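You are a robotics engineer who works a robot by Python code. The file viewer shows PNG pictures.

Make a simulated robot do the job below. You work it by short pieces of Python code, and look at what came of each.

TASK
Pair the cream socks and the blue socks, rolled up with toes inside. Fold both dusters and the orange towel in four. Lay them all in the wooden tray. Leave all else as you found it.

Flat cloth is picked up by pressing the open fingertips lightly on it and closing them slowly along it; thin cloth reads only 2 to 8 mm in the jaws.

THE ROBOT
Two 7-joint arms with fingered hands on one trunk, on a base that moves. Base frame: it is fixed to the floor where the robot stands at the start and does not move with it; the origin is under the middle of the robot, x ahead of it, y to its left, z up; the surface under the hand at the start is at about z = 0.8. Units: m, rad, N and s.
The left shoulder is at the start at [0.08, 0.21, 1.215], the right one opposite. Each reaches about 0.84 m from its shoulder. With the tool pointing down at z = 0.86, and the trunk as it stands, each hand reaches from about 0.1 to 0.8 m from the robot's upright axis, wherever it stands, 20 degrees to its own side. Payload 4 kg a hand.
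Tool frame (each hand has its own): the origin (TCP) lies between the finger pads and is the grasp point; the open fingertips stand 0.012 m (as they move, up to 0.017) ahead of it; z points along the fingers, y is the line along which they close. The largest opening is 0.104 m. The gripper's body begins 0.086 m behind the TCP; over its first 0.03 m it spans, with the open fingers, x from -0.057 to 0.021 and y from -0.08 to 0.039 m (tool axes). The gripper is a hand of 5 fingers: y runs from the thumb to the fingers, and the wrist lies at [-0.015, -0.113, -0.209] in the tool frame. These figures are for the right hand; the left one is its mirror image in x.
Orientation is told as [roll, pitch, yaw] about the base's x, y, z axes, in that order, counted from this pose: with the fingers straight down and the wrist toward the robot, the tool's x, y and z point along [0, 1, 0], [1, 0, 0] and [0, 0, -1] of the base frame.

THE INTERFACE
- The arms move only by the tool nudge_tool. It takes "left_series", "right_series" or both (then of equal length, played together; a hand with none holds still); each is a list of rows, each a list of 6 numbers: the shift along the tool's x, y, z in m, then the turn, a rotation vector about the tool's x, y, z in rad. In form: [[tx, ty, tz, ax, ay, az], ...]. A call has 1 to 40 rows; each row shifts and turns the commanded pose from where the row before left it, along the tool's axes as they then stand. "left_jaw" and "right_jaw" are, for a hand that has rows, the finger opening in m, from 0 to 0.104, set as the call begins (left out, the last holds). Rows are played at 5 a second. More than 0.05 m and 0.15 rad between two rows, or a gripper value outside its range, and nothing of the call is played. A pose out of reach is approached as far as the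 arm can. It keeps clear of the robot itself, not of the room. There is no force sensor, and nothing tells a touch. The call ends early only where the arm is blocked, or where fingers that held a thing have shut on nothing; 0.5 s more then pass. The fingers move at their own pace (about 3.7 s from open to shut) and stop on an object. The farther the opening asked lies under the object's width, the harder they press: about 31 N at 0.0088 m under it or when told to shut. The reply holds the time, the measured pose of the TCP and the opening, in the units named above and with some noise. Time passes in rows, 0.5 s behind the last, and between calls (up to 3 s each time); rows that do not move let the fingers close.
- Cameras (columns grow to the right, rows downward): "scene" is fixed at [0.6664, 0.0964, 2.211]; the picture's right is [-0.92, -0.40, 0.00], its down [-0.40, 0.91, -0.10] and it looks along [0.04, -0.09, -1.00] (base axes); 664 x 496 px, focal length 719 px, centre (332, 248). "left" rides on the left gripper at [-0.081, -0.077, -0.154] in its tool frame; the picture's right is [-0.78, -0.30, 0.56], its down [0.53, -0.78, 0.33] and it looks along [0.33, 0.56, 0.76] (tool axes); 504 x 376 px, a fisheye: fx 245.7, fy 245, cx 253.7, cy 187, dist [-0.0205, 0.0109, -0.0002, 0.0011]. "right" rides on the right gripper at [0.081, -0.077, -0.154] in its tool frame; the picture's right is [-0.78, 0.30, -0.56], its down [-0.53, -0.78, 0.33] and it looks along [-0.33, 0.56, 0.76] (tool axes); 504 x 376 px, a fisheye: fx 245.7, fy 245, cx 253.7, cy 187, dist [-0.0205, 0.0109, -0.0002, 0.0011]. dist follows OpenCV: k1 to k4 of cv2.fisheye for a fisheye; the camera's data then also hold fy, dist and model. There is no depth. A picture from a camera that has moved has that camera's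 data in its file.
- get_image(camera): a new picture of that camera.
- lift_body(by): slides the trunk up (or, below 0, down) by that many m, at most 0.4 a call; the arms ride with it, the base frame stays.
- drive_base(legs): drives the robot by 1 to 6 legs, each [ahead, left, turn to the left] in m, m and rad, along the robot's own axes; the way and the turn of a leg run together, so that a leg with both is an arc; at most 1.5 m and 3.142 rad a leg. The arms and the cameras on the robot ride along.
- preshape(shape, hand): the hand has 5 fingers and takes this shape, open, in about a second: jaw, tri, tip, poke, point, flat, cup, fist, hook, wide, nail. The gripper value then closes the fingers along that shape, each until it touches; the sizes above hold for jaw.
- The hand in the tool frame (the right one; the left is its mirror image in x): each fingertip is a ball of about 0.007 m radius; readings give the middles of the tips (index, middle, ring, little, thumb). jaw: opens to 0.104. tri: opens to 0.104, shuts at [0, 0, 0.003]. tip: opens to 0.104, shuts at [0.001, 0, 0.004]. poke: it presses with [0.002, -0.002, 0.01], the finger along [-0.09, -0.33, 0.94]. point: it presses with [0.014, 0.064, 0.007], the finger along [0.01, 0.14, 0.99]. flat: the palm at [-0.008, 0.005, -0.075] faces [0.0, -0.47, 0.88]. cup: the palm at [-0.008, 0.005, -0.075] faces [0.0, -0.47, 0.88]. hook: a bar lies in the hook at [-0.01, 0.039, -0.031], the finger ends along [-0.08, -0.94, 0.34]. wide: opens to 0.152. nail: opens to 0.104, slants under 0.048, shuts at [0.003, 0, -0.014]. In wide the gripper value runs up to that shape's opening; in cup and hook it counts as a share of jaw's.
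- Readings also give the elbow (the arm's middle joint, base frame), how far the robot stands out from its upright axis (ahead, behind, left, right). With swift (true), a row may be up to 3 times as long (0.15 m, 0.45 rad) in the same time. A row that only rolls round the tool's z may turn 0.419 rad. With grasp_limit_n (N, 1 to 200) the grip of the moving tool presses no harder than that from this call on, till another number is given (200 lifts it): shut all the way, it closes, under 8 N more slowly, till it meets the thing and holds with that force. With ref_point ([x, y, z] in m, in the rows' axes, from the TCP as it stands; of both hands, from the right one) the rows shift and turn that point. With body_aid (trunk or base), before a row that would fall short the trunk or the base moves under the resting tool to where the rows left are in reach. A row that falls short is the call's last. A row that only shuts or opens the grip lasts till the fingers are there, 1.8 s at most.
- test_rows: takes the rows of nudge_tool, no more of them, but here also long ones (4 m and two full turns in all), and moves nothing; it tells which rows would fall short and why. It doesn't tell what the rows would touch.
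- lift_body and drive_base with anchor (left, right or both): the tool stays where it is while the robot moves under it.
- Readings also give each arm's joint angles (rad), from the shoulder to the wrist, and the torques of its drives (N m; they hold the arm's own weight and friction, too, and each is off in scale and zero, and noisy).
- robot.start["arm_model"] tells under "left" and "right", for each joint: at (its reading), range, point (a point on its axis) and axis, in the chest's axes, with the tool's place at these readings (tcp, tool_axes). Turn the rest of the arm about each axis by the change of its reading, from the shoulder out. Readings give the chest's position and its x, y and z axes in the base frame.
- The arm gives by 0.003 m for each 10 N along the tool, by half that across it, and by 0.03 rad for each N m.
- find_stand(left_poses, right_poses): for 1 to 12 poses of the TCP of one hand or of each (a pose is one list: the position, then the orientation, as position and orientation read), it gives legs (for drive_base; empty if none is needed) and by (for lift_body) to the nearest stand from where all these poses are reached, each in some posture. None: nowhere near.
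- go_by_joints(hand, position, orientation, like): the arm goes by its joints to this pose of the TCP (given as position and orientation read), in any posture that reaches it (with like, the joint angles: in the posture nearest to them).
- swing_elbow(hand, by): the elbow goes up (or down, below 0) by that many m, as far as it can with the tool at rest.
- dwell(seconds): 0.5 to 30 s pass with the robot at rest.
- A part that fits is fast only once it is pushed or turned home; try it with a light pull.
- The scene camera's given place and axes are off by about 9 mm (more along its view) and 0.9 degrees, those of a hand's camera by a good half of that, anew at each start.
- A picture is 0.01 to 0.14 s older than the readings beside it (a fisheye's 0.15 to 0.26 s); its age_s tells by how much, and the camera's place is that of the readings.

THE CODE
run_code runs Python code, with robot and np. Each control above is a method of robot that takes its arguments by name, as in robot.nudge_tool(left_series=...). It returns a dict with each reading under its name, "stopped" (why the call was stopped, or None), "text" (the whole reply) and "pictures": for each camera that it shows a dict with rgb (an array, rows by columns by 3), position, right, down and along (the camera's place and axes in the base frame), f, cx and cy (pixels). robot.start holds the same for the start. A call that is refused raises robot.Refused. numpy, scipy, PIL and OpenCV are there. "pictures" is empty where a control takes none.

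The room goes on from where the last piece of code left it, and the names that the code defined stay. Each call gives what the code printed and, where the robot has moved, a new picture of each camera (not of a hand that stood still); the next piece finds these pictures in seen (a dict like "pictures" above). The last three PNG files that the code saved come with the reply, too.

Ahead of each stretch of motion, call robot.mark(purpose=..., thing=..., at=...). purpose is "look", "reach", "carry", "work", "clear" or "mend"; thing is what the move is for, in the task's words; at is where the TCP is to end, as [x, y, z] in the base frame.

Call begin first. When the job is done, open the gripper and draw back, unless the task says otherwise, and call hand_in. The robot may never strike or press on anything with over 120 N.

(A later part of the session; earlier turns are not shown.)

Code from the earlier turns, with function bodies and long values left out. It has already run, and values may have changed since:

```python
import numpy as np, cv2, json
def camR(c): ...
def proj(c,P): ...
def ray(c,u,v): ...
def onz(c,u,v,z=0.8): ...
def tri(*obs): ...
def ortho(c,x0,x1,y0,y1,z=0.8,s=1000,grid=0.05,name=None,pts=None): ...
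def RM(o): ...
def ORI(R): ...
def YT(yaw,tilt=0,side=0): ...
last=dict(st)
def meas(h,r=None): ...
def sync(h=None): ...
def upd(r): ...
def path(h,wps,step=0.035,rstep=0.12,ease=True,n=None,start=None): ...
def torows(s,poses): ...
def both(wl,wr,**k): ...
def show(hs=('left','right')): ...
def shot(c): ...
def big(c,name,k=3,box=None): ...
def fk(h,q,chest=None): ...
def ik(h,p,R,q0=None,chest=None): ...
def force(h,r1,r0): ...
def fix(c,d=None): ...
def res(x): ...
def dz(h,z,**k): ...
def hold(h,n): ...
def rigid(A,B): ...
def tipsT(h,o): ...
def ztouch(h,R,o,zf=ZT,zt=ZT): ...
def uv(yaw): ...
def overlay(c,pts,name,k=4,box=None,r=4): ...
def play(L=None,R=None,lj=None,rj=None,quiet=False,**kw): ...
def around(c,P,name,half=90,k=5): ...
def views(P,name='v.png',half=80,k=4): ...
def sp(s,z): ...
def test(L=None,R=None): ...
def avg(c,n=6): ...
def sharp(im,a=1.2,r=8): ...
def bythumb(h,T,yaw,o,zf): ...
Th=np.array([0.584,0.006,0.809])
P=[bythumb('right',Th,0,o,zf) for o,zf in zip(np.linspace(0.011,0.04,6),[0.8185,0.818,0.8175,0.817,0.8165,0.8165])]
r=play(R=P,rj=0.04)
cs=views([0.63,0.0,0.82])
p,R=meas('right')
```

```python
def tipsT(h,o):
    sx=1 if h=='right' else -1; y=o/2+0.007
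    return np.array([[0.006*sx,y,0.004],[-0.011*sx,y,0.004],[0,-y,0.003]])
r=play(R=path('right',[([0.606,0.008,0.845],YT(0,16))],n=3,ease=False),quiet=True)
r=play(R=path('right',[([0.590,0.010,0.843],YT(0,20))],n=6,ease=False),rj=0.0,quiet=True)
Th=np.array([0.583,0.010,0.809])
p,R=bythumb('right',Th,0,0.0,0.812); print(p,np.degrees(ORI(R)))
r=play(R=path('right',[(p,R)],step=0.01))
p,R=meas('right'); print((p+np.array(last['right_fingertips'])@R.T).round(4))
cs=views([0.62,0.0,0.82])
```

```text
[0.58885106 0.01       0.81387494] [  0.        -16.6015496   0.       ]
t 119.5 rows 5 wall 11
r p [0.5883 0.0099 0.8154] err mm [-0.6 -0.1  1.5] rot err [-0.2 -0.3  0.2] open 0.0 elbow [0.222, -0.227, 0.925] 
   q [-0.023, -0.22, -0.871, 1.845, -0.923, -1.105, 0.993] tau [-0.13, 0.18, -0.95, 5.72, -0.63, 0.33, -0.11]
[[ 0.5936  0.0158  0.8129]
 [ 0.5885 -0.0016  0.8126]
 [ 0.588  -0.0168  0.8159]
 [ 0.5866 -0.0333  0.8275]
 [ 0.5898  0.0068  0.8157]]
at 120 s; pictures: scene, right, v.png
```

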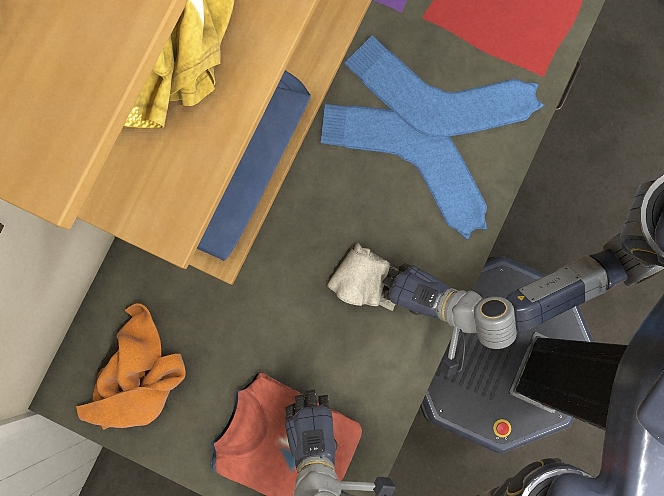

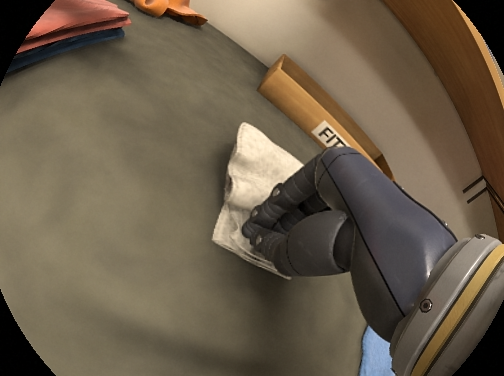

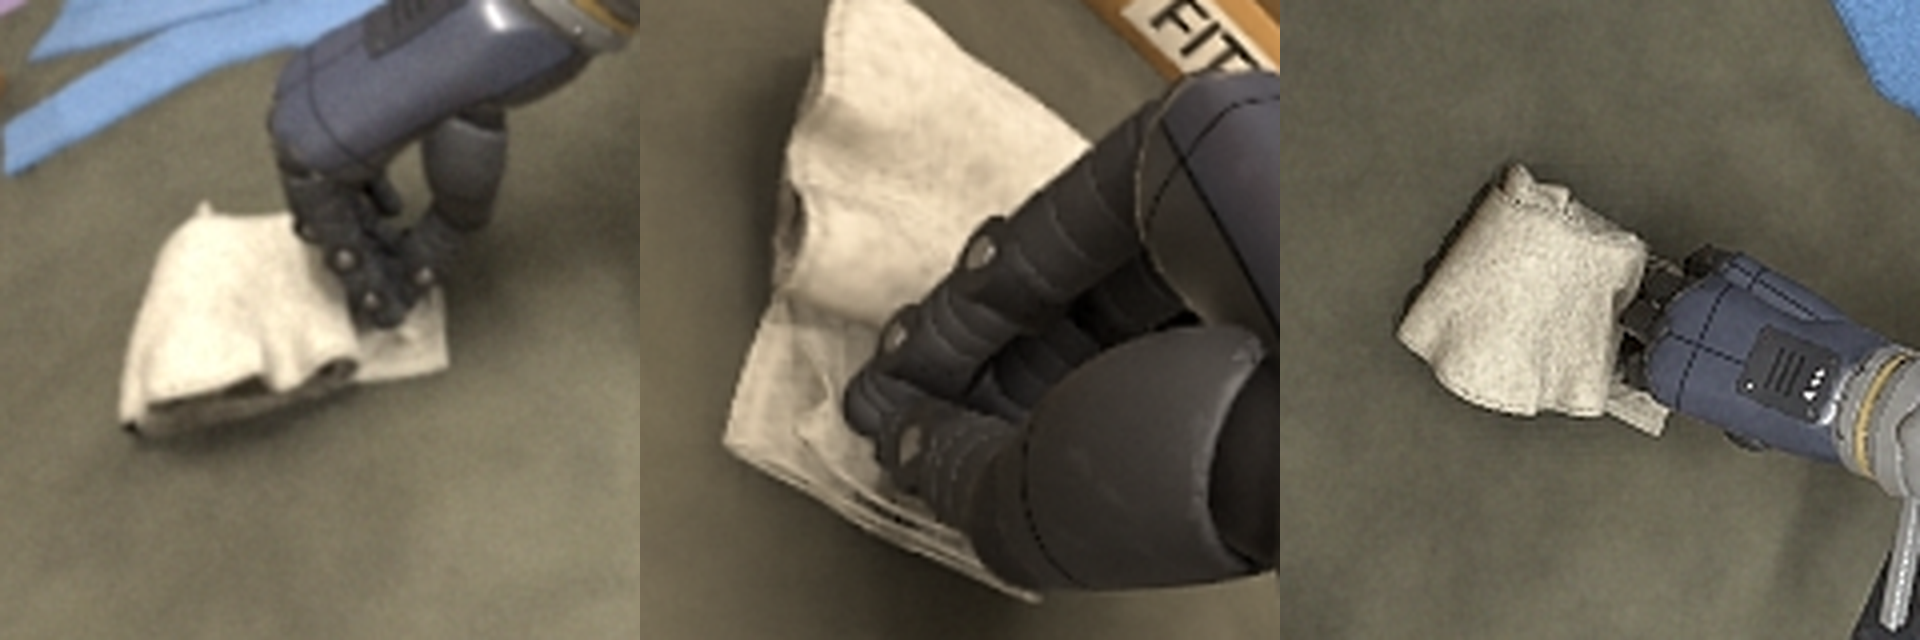

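```python
Th=np.array([0.583,0.010,0.8085])
r=play(R=[bythumb('right',Th,0,0.008,0.8135),bythumb('right',Th,0,0.014,0.813)],rj=0.014,quiet=True)
P=[bythumb('right',Th,0,o,0.8125) for o in np.linspace(0.02,0.054,7)]
r=play(R=P,rj=0.054)
p,R=meas('right'); print((p+np.array(last['right_fingertips'])@R.T).round(4))
cs=views([0.64,0.0,0.82])
```

```text
t 122.5 rows 7 wall 29
r p [0.6171 0.0095 0.8156] err mm [ 0.4 -0.5  1.6] rot err [ 0.1 -0.1  0.2] open 0.0223 elbow [0.307, -0.226, 0.915] 
   q [0.024, 0.066, -0.892, 1.806, -0.49, -1.367, 0.857] tau [-0.65, 4.05, -0.18, 5.17, -0.39, 0.12, -0.11]
[[ 0.6286  0.0156  0.8135]
 [ 0.6361 -0.0013  0.8145]
 [ 0.6281 -0.0179  0.8155]
 [ 0.6287 -0.0336  0.8285]
 [ 0.5987  0.0096  0.8124]]
at 123 s; pictures: scene, right, v.png
```

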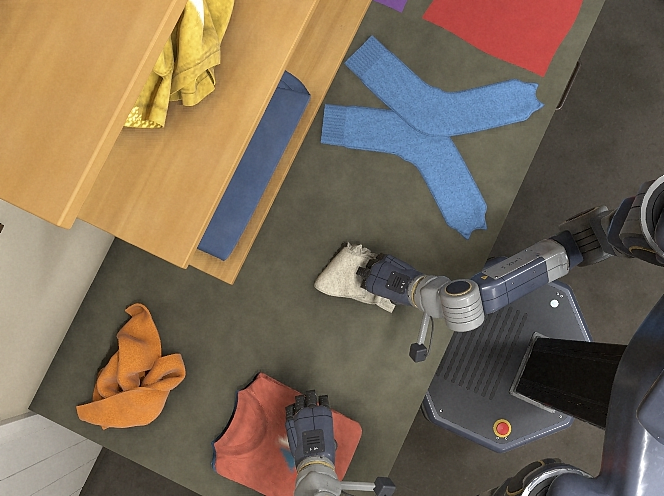

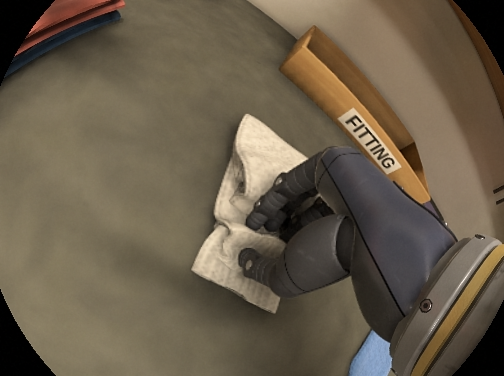

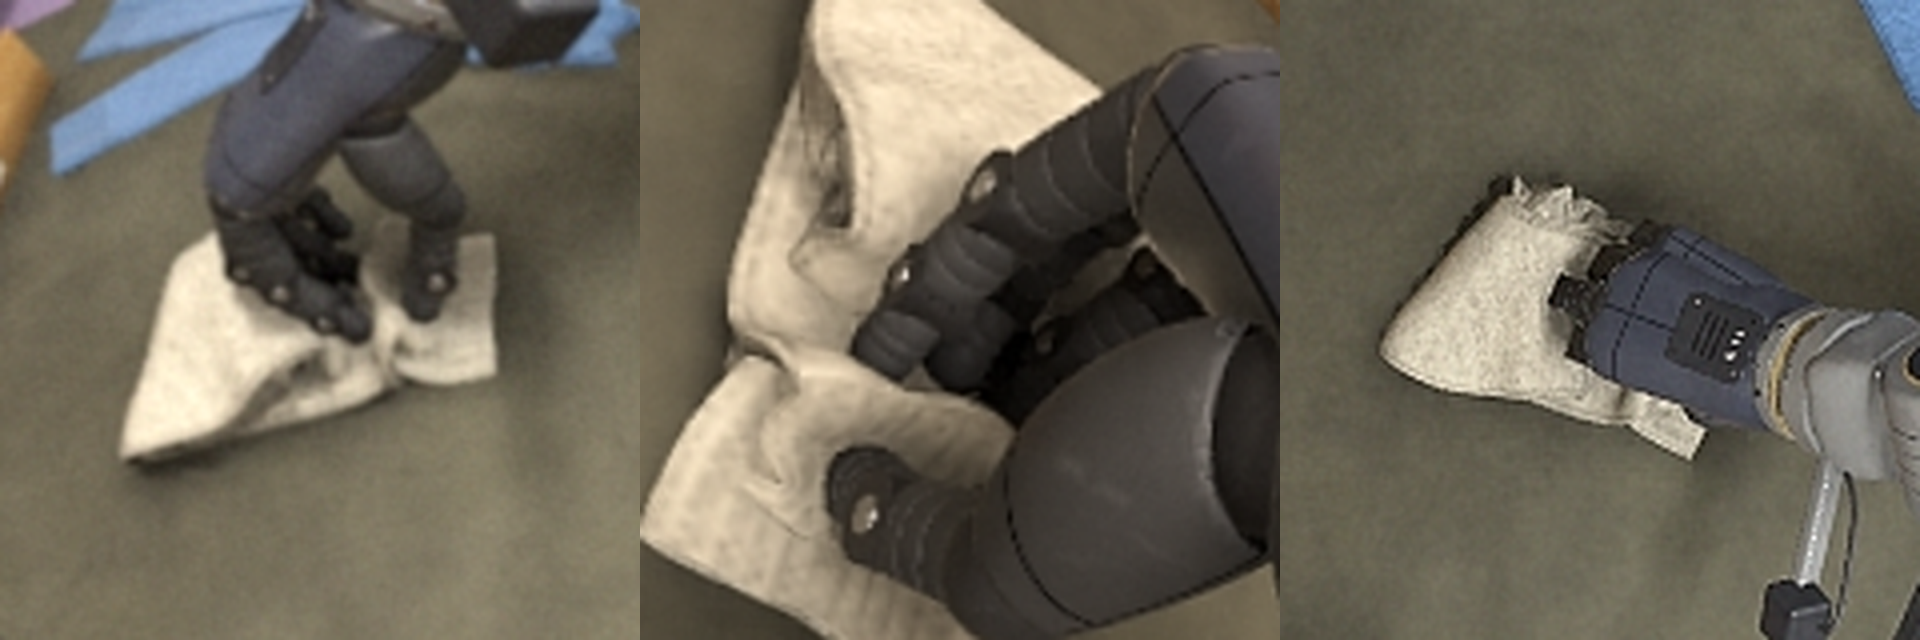

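```python
robot.mark(purpose='mend',thing='cream socks',at=[0.57,-0.03,0.90])
r=play(R=path('right',[([0.612,0.009,0.85],YT(0,4)),([0.575,-0.07,0.905],YT(20,0))],step=0.025),rj=0.045)
cs=views([0.65,0.0,0.82])
ortho(fix(cs[1]),0.52,0.78,-0.12,0.12,z=0.812,s=3500,grid=0.02,name='o1.png')
around(cs[1],[0.65,0,0.82],'r.png',75,6)
```

```text
t 124.8 rows 8 wall 16
r p [ 0.5749 -0.0709  0.9055] err mm [-0.1 -0.9  0.5] rot err [-0.1 -0.1 -0.1] open 0.0443 elbow [0.264, -0.214, 0.916] 
   q [0.237, -0.063, -0.686, 2.274, -0.093, -1.576, 0.051] tau [-0.97, 3.23, -1.04, 5.83, 0.03, 0.84, -0.02]
at 125 s; pictures: scene, right, v.png, o1.png, r.png
```

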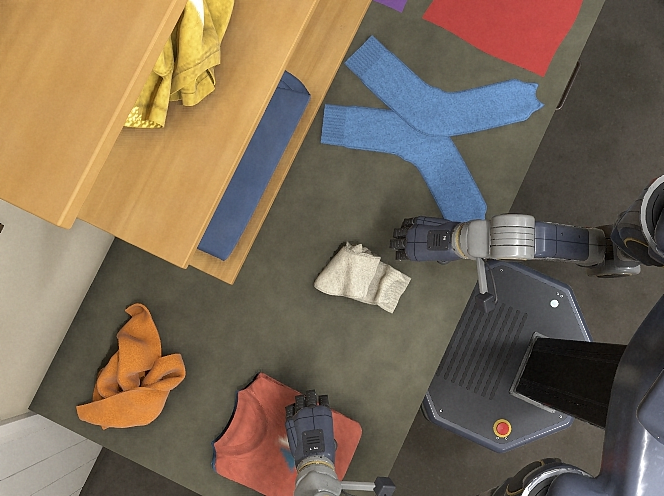

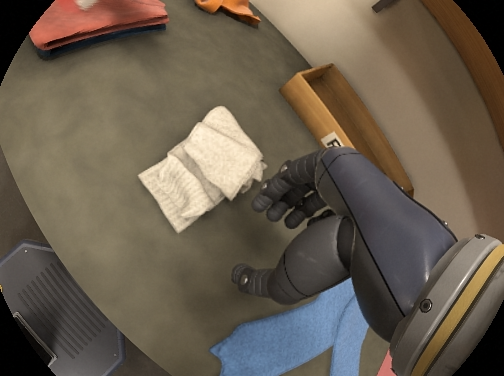

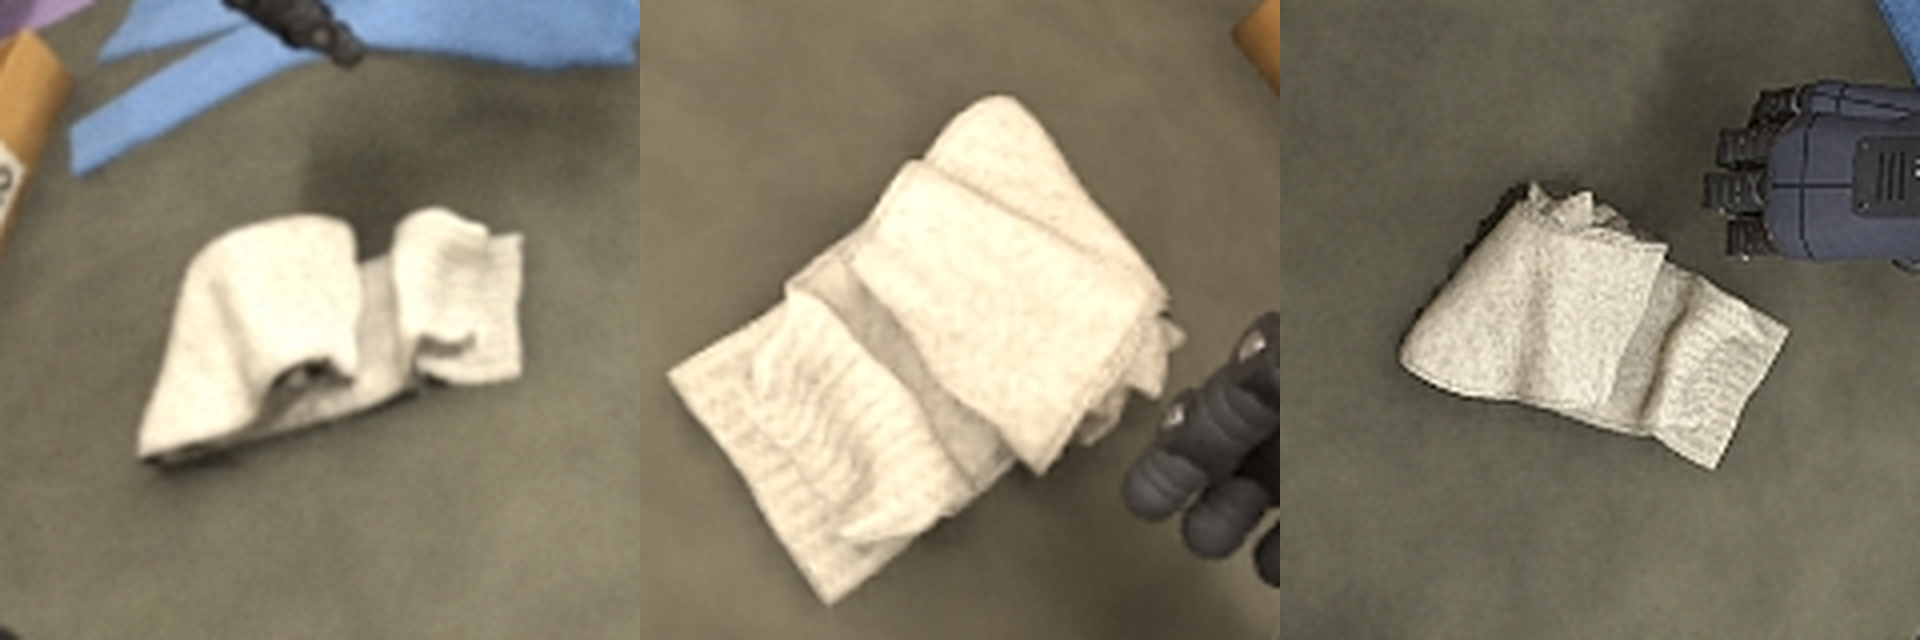

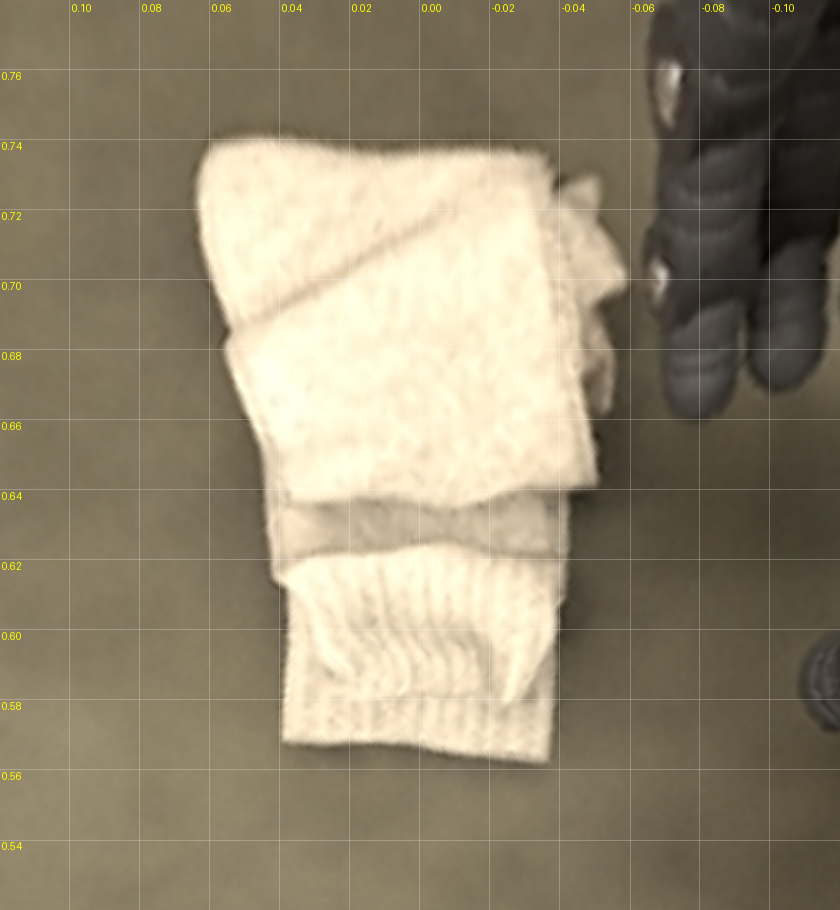

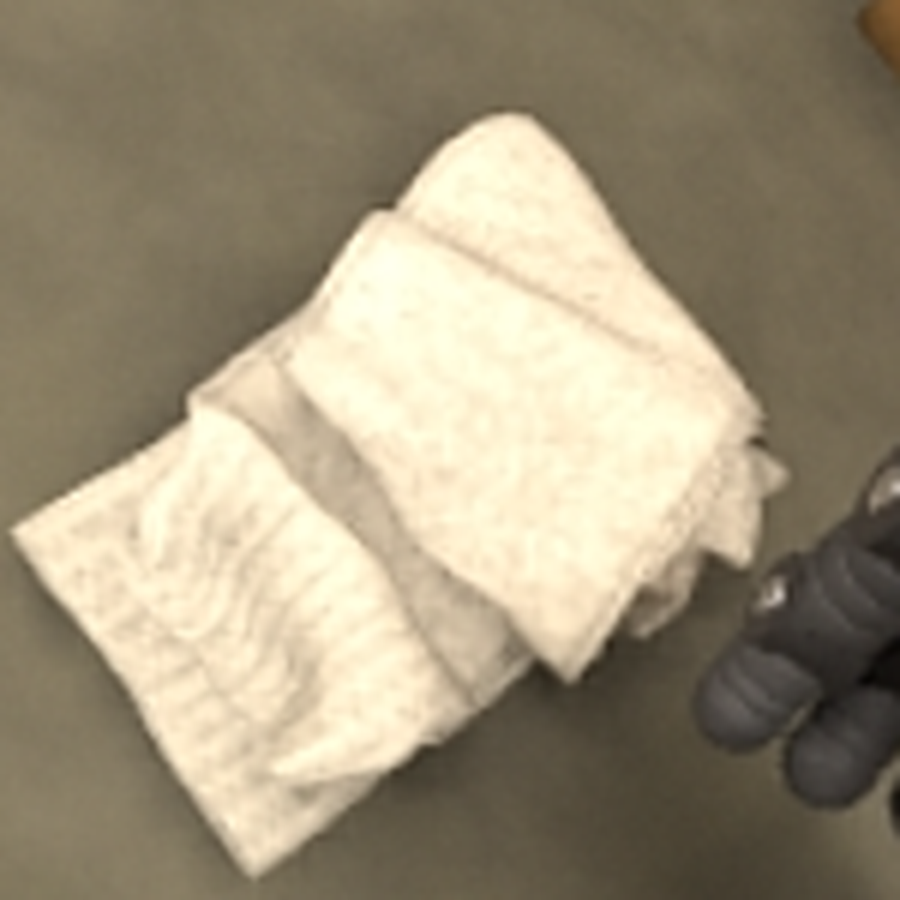

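```python
Rg=YT(5,2)
P1=path('right',[([0.582,0.002,0.85],Rg),([0.583,0.004,0.812],Rg,0.012)],step=0.025)
P2=path('right',[([0.492,0.0,0.812],Rg)],step=0.015,start=P1[-1])
P3=path('right',[([0.495,0.0,0.85],Rg),([0.53,0.0,0.872],YT(5,5))],step=0.025,start=P2[-1])
test(R=P1+P2+P3)
robot.mark(purpose='mend',thing='cream socks: slide by the cuffs',at=[0.492,0,0.812])
r=play(R=P1,rj=0.014)
r=play(R=P2)
r=play(R=P3,rj=0.03)
cs=views([0.57,0.0,0.82])
ortho(fix(cs[1]),0.44,0.70,-0.12,0.12,z=0.812,s=3500,grid=0.02,name='o1.png')
```

```text
['every row is in reach']
t 127.0 rows 9 wall 11
r p [0.5831 0.0038 0.8153] err mm [ 0.1 -0.2  3.3] rot err [ 0.2 -0.4  0.1] open 0.0126 elbow [0.262, -0.223, 0.917] 
   q [0.052, -0.082, -0.864, 1.908, -0.499, -1.316, 0.696] tau [0.17, 0.91, -0.02, 4.09, -0.41, 0.07, -0.16]
t 129.3 rows 9 wall 28
r p [ 0.493  -0.0012  0.8148] err mm [ 1.  -1.2  2.8] rot err [-0.2 -0.4  0.1] open 0.0133 elbow [0.157, -0.227, 0.951] 
   q [-0.012, -0.454, -0.878, 2.051, -0.796, -1.206, 0.731] tau [-0.97, -3.92, -1.37, 4.1, 0.07, -0.22, 0.05]
t 130.9 rows 6 wall 11
r p [ 0.5295 -0.0012  0.8719] err mm [-0.5 -1.2 -0.1] rot err [-0.3  0.2 -0. ] open 0.0295 elbow [0.219, -0.219, 0.926] 
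   q [0.101, -0.237, -1.045, 2.142, -0.703, -1.445, 0.665] tau [-0.57, -0.05, -1.38, 6.15, -0.57, 0.8, -0.05]
at 131 s; pictures: scene, right, v.png, o1.png
```

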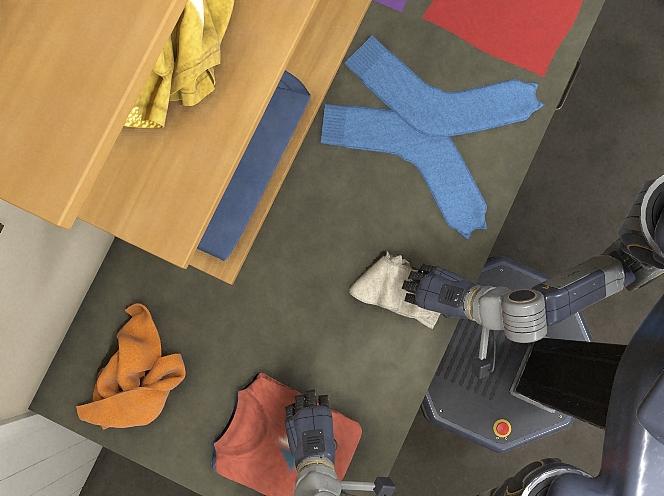

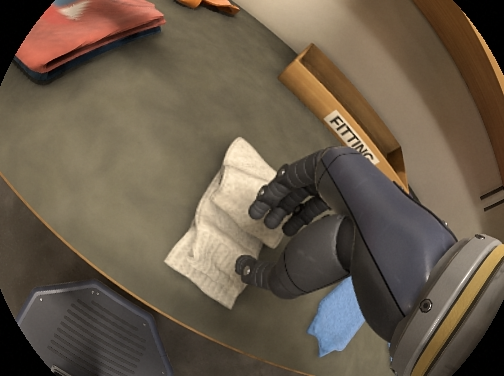

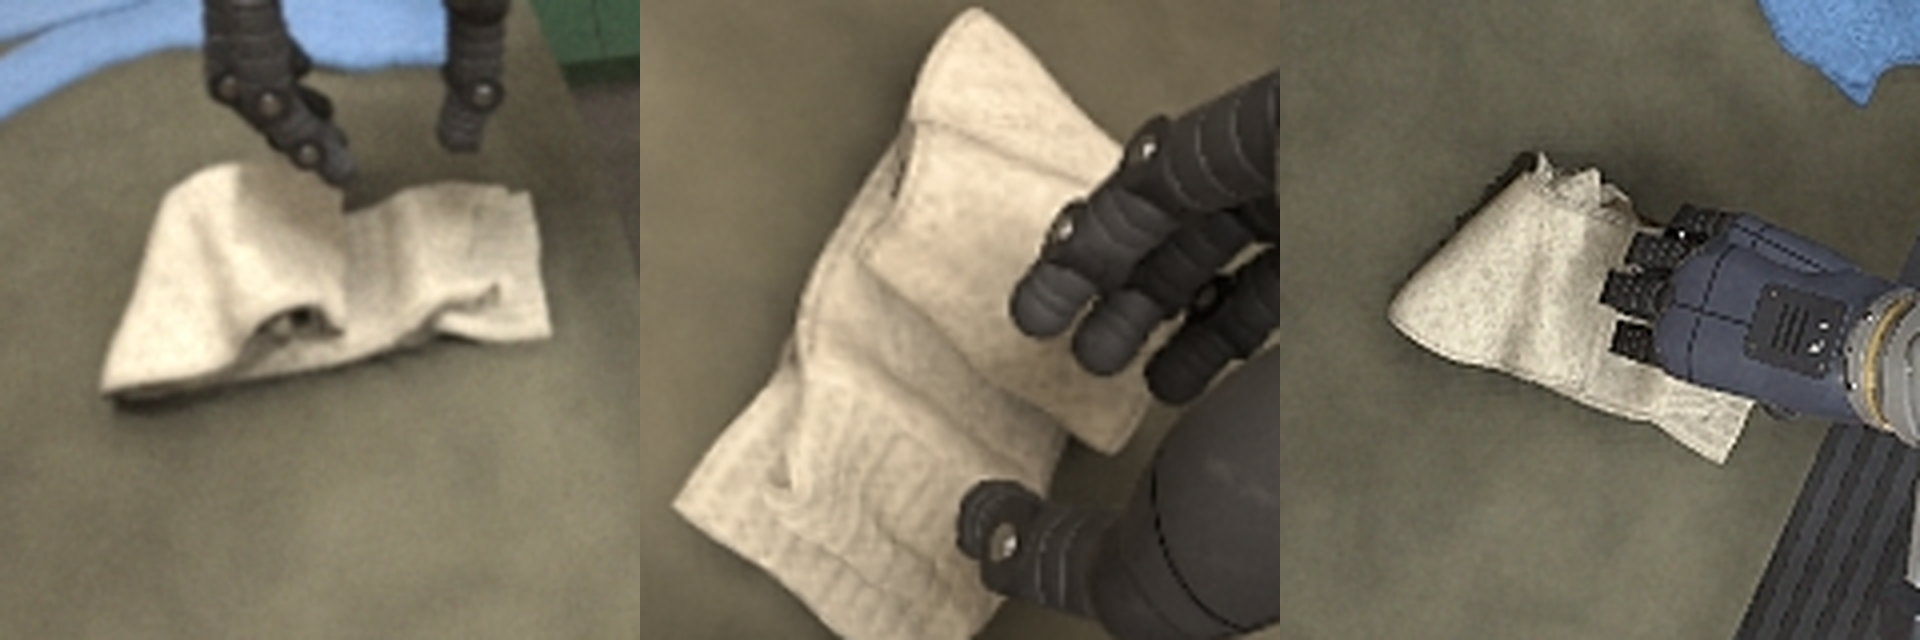

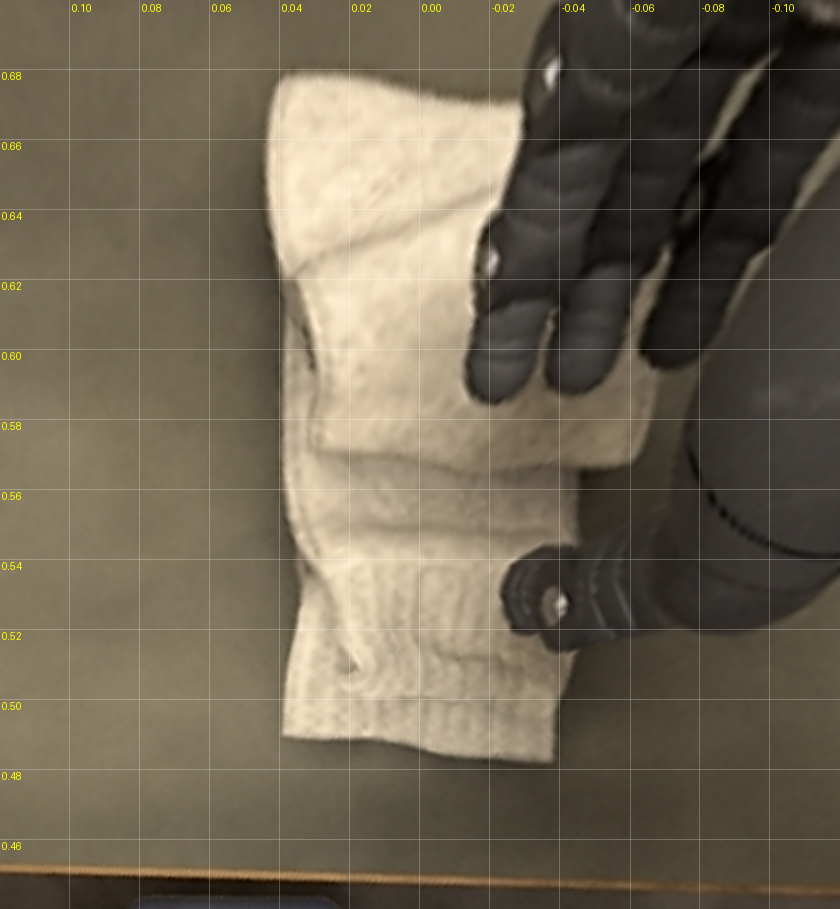

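```python
Rg=YT(0,10); g=np.array([0.578,-0.008])
P1=path('right',[([0.572,-0.007,0.862],Rg),([*g,0.8235],Rg,0.012)],step=0.025)
P2=path('right',[([g[0]+0.006,g[1],0.8235],Rg)],n=5,ease=False,start=P1[-1])
P3=path('right',[([0.590,-0.009,0.85],YT(-2,8)),([0.615,-0.016,0.888],YT(-8,5)),([0.665,-0.032,0.905],YT(-17,0)),([0.715,-0.05,0.888],YT(-27,-5)),([0.748,-0.064,0.85],YT(-35,-8)),([0.758,-0.069,0.83],YT(-38,-8))],step=0.02,start=P2[-1])
test(R=P1+P2+P3)
robot.mark(purpose='mend',thing='cream socks: unroll',at=[0.758,-0.069,0.83])
r=play(R=P1,rj=0.028,quiet=True)
r=play(R=P2,rj=0,grasp_limit_n=10); print(r['right_fingertips'])
r=play(R=P3[:9])
cs=views([0.65,-0.02,0.85])
```

```text
['every row is in reach']
t 134.1 rows 5 wall 26
r p [ 0.5838 -0.0091  0.8253] err mm [-0.2 -1.1  1.8] rot err [0.2 0.  0. ] open 0.0 elbow [0.217, -0.215, 0.926] 
   q [0.136, -0.236, -0.923, 1.943, -0.744, -1.178, 0.78] tau [-0.24, 0.17, -1.21, 5.48, -0.2, 0.17, -0.12]
[[0.0069, 0.0083, 0.0065], [-0.012, 0.0061, 0.0068], [-0.0281, 0.0061, 0.0001], [-0.0421, 0.0021, -0.013], [0.0003, -0.0129, 0.0055]]
t 136.4 rows 9 wall 32
r p [ 0.6933 -0.0429  0.8986] err mm [-0.5 -0.9  0.1] rot err [ 0.  -0.1 -0. ] open 0.0 elbow [0.445, -0.227, 0.952] 
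   q [0.017, 0.552, -0.803, 1.719, -0.159, -1.852, 1.087] tau [0.01, 9.33, 0.96, 5.5, -0.78, 0.49, 0.0]
at 137 s; pictures: scene, right, v.png
```

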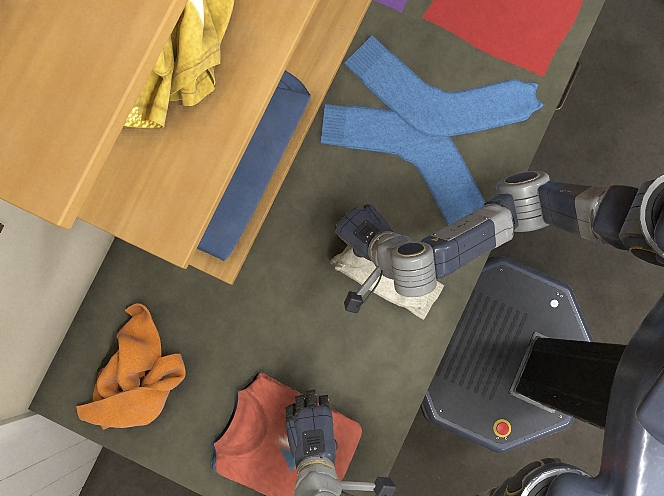

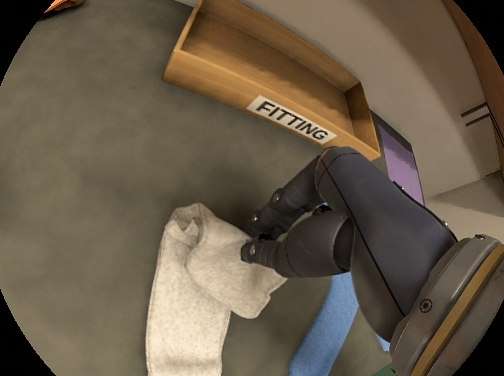

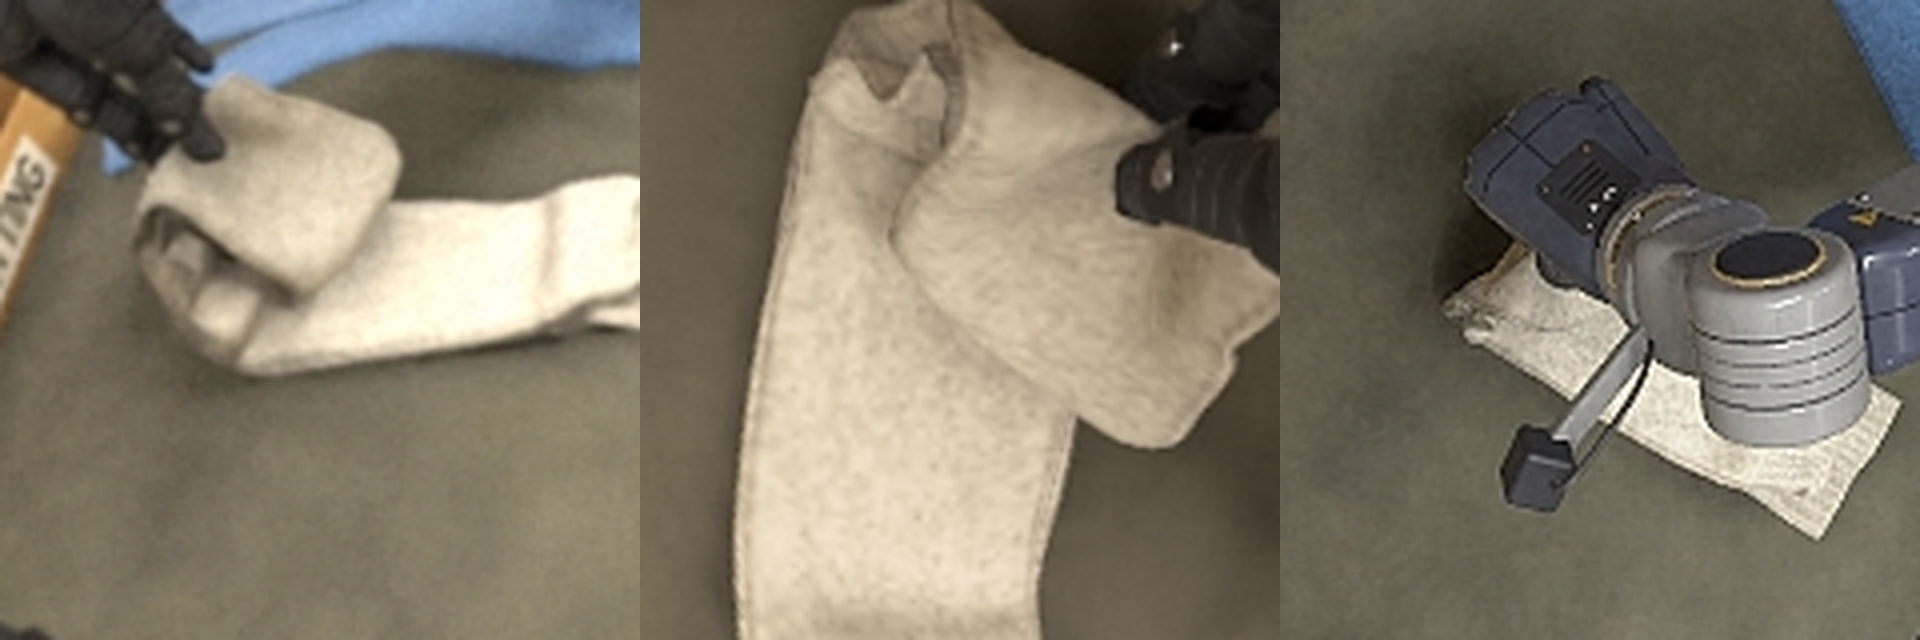

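```python
sharp(around(cs[1],[0.68,-0.01,0.84],None,80,6),1.0,15).save('r.png')
c=avg('left',4); sharp(around(c,[0.67,0.0,0.84],None,55,8),1.5,12).save('l.png')
sharp(around(cs[2],[0.67,0.0,0.84],None,50,9),0.5,12).save('s.png')
```

```text
at 137 s; pictures: r.png, l.png, s.png
```

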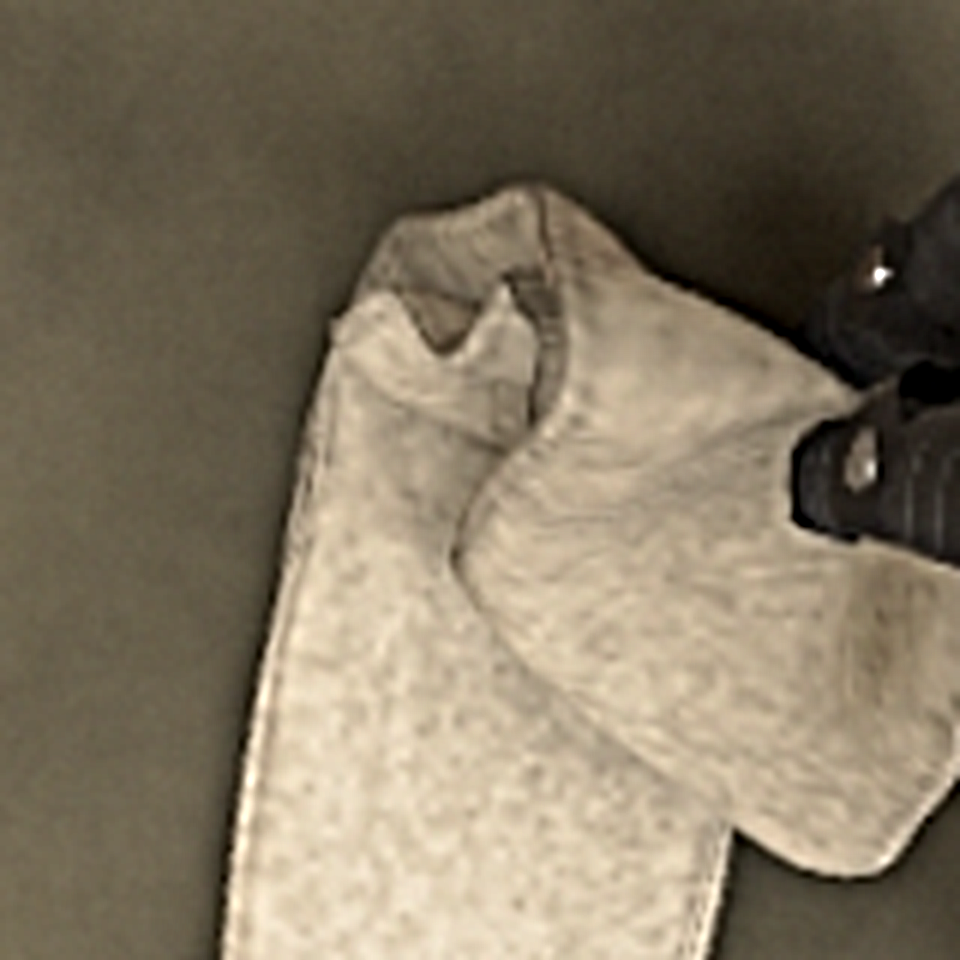

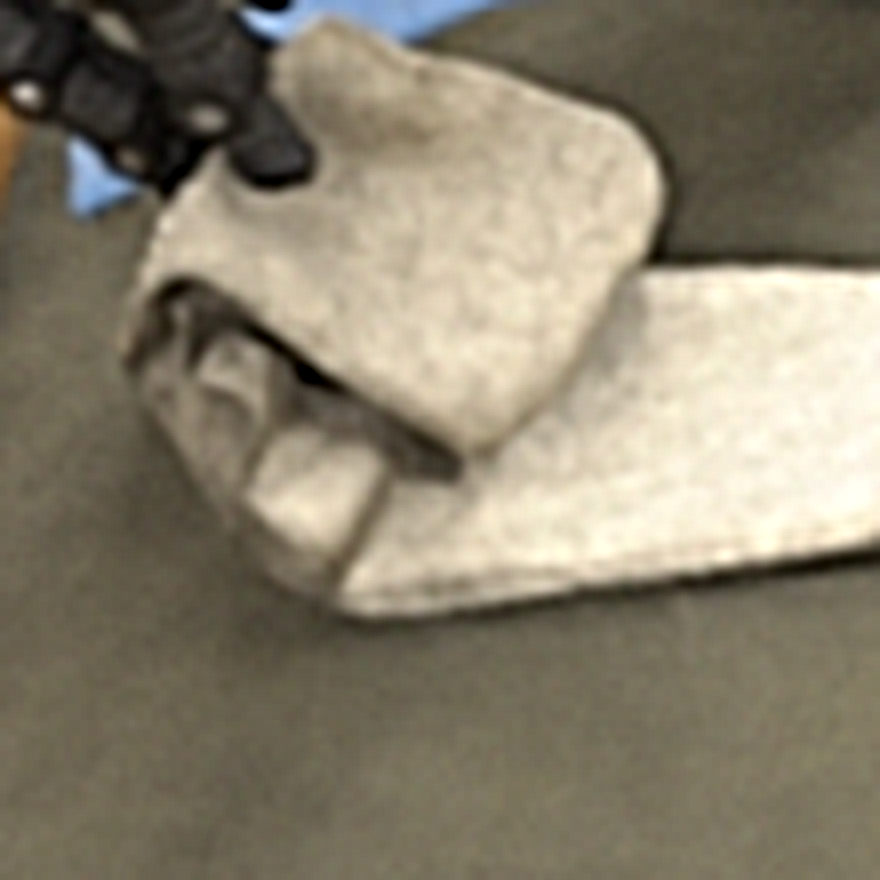

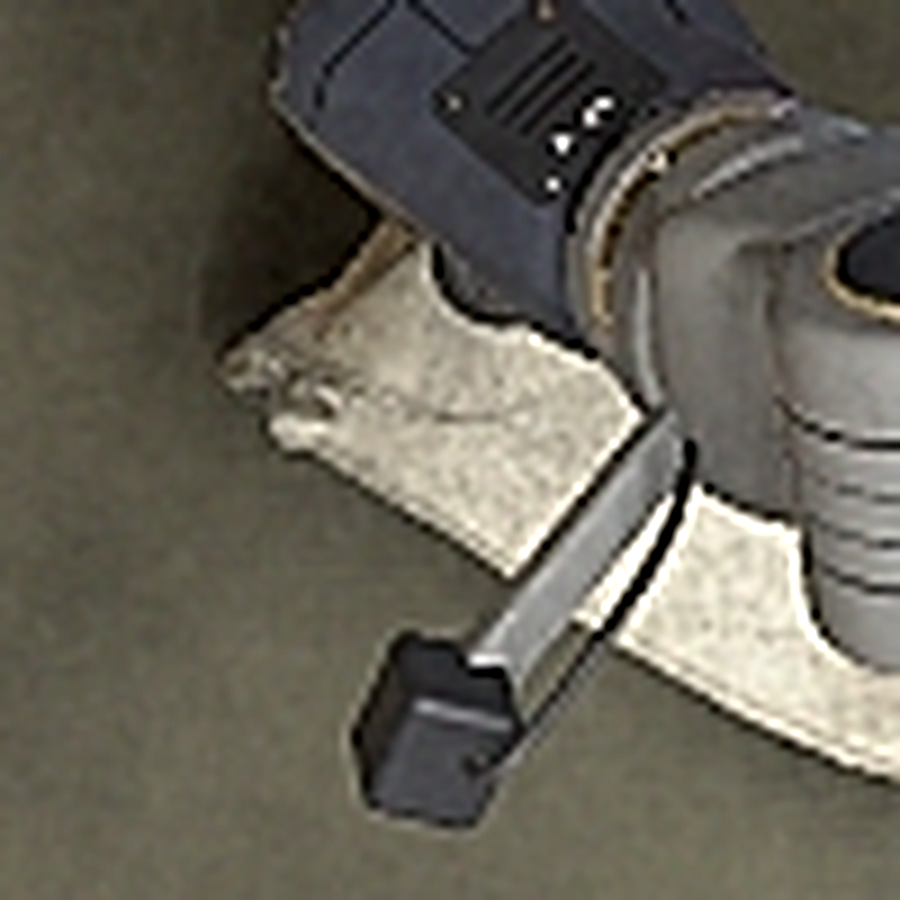

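```python
r=play(R=path('right',[([0.722,-0.05,0.875],YT(-28,-4)),([0.738,-0.052,0.83],YT(-32,-6))],step=0.018),quiet=True)
r=play(R=path('right',[([0.742,-0.055,0.836],YT(-32,-4))],n=3,ease=False),rj=0.035,quiet=True,grasp_limit_n=200)
r=play(R=path('right',[([0.745,-0.062,0.875],YT(-25,0)),([0.70,-0.13,0.905],YT(10,0))],step=0.03),rj=0.035)
cs=views([0.68,-0.02,0.82])
ortho(fix(cs[2]),0.44,0.84,-0.16,0.12,z=0.812,s=2600,grid=0.02,name='o1.png')
sharp(around(cs[1],[0.68,-0.01,0.82],None,80,6),1.0,15).save('r.png')
```

```text
t 141.8 rows 9 wall 12
r p [ 0.7001 -0.1315  0.9054] err mm [ 0.1 -1.5  0.4] rot err [ 0.2 -0.3  0. ] open 0.036 elbow [0.375, -0.273, 0.931] 
   q [0.545, 0.374, -0.827, 1.934, 0.173, -1.532, 0.216] tau [-0.51, 7.72, 1.18, 5.41, -0.12, 0.79, -0.01]
at 142 s; pictures: scene, right, v.png, o1.png, r.png
```

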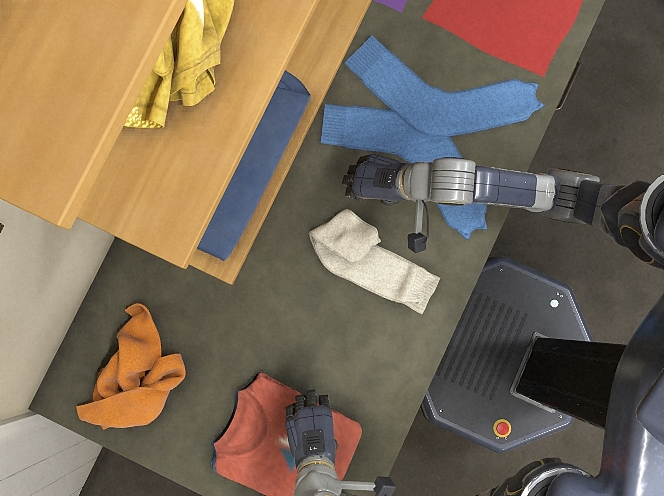

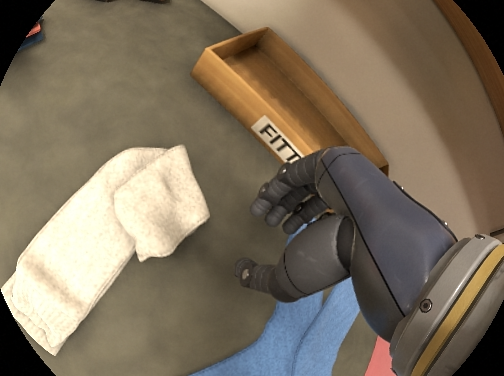

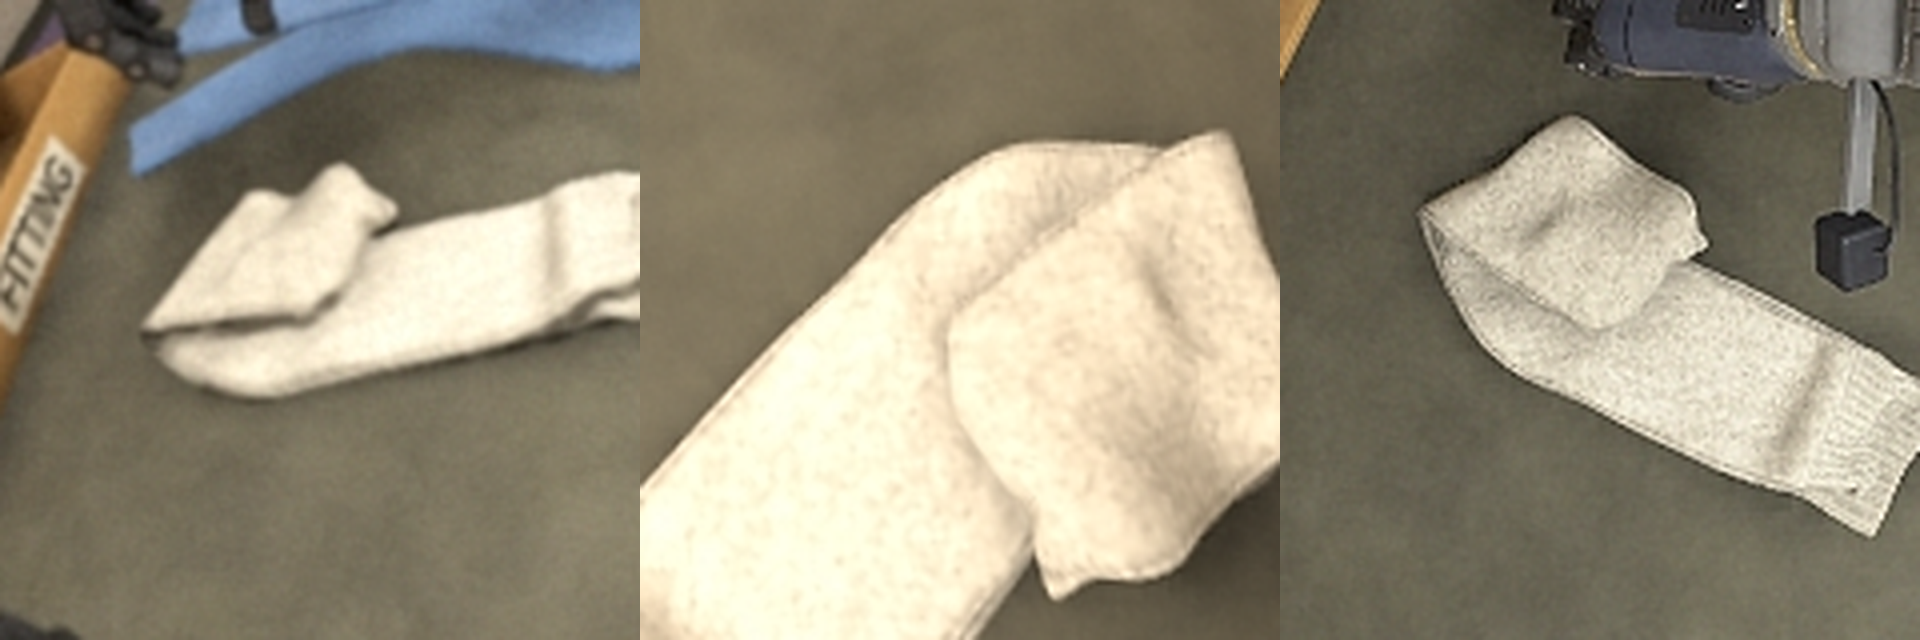

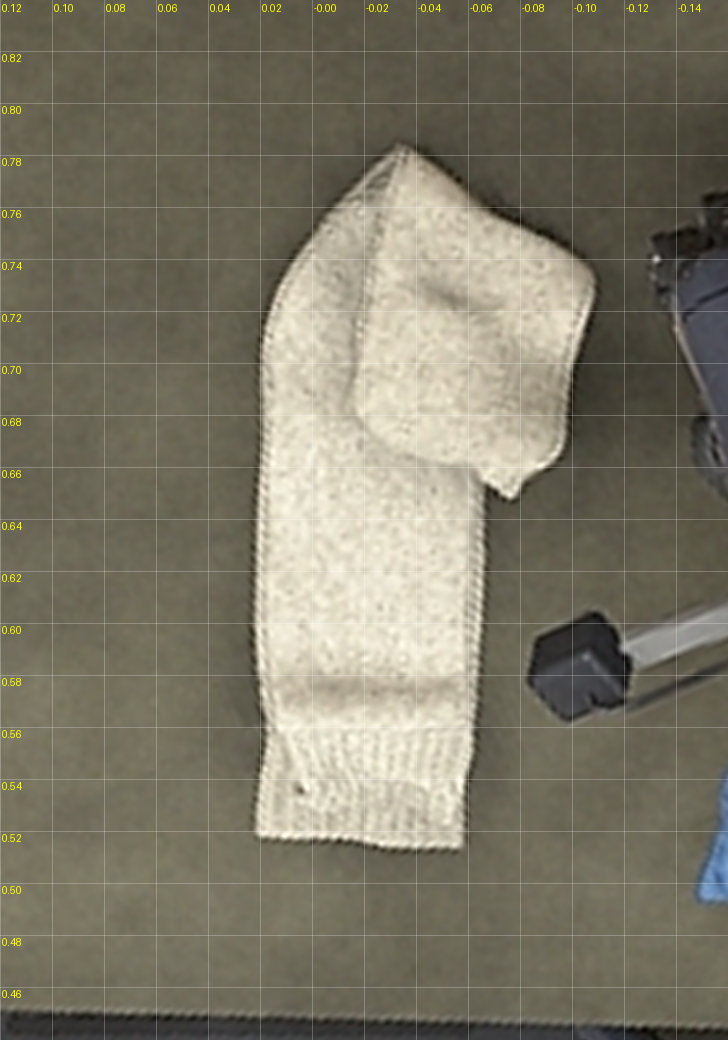

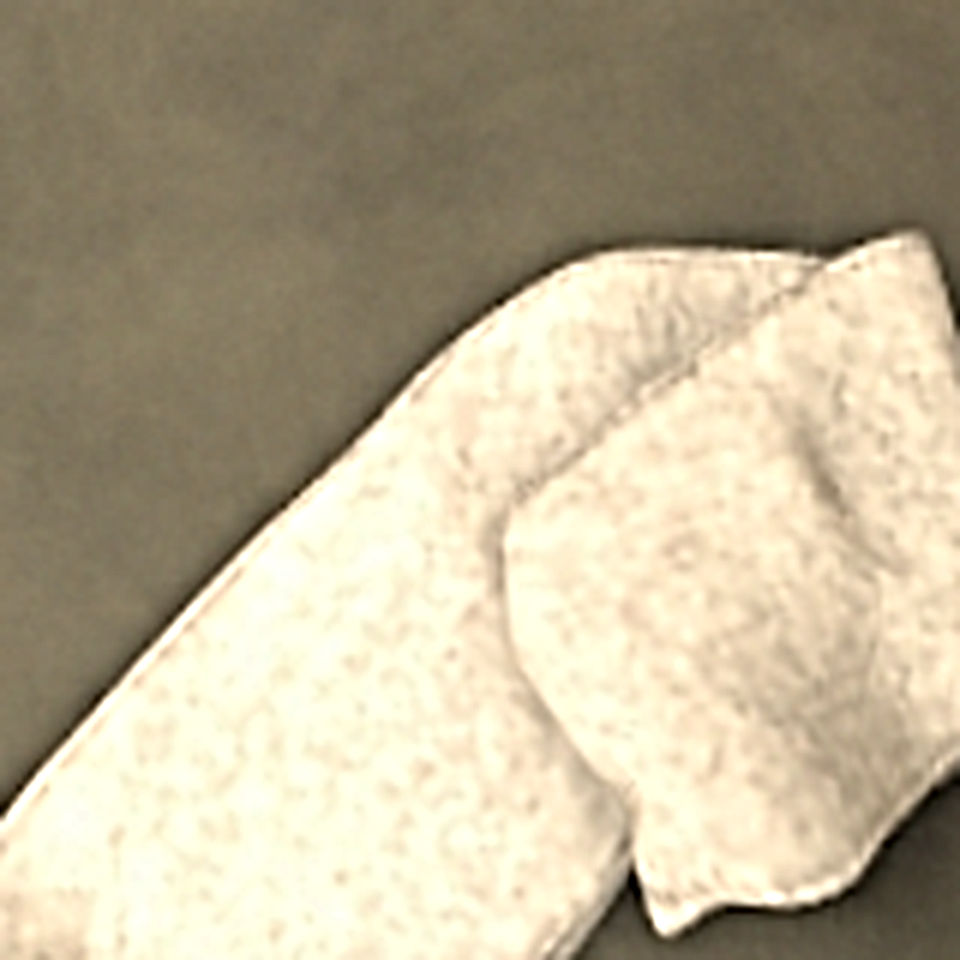

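```python
Rg=YT(-10,4); g=np.array([0.684,-0.062])
a,b=both([([0.66,0.08,0.905],YT(-35)),([*g,0.862],Rg)],[([0.68,-0.30,0.90],YT(58))],step=0.04)
test(a,b)
robot.mark(purpose='reach',thing='toes of the cream socks',at=[*g,0.82])
r=play(a,b,lj=0.052,rj=0.045)
r=play(L=path('left',[([*g,0.820],Rg)],step=0.012))
cs=views([*g,0.82],'v0.png')
```

```text
['every row is in reach']
t 145.2 rows 11 wall 3
l p [ 0.6819 -0.0605  0.8616] err mm [-2.1  1.5 -0.4] rot err [ 0.2  0.1 -0.3] open 0.0504 elbow [0.437, 0.227, 0.947] 
   q [0.002, 0.504, -0.997, 1.651, -0.106, -1.445, 0.848] tau [0.65, 8.4, 1.72, 5.13, -0.7, 0.6, -0.12]
r p [ 0.6804 -0.3008  0.9009] err mm [ 0.4 -0.8  0.9] rot err [-0.2 -0.2 -0.1] open 0.0443 elbow [0.377, -0.348, 0.959] 
   q [0.988, 0.604, -0.648, 1.573, 1.016, -1.765, -1.047] tau [-0.69, 9.69, 1.58, 5.37, 0.71, 0.44, -0.01]
t 146.7 rows 6 wall 8
l p [ 0.682  -0.0608  0.8198] err mm [-2.   1.2 -0.2] rot err [ 0.3  0.1 -0.2] open 0.0508 elbow [0.42, 0.231, 0.939] 
   q [0.037, 0.445, -1.045, 1.569, -0.159, -1.319, 0.881] tau [0.27, 7.52, 1.49, 5.2, -0.58, 0.52, -0.11]
at 147 s; pictures: scene, right, left, v0.png
```

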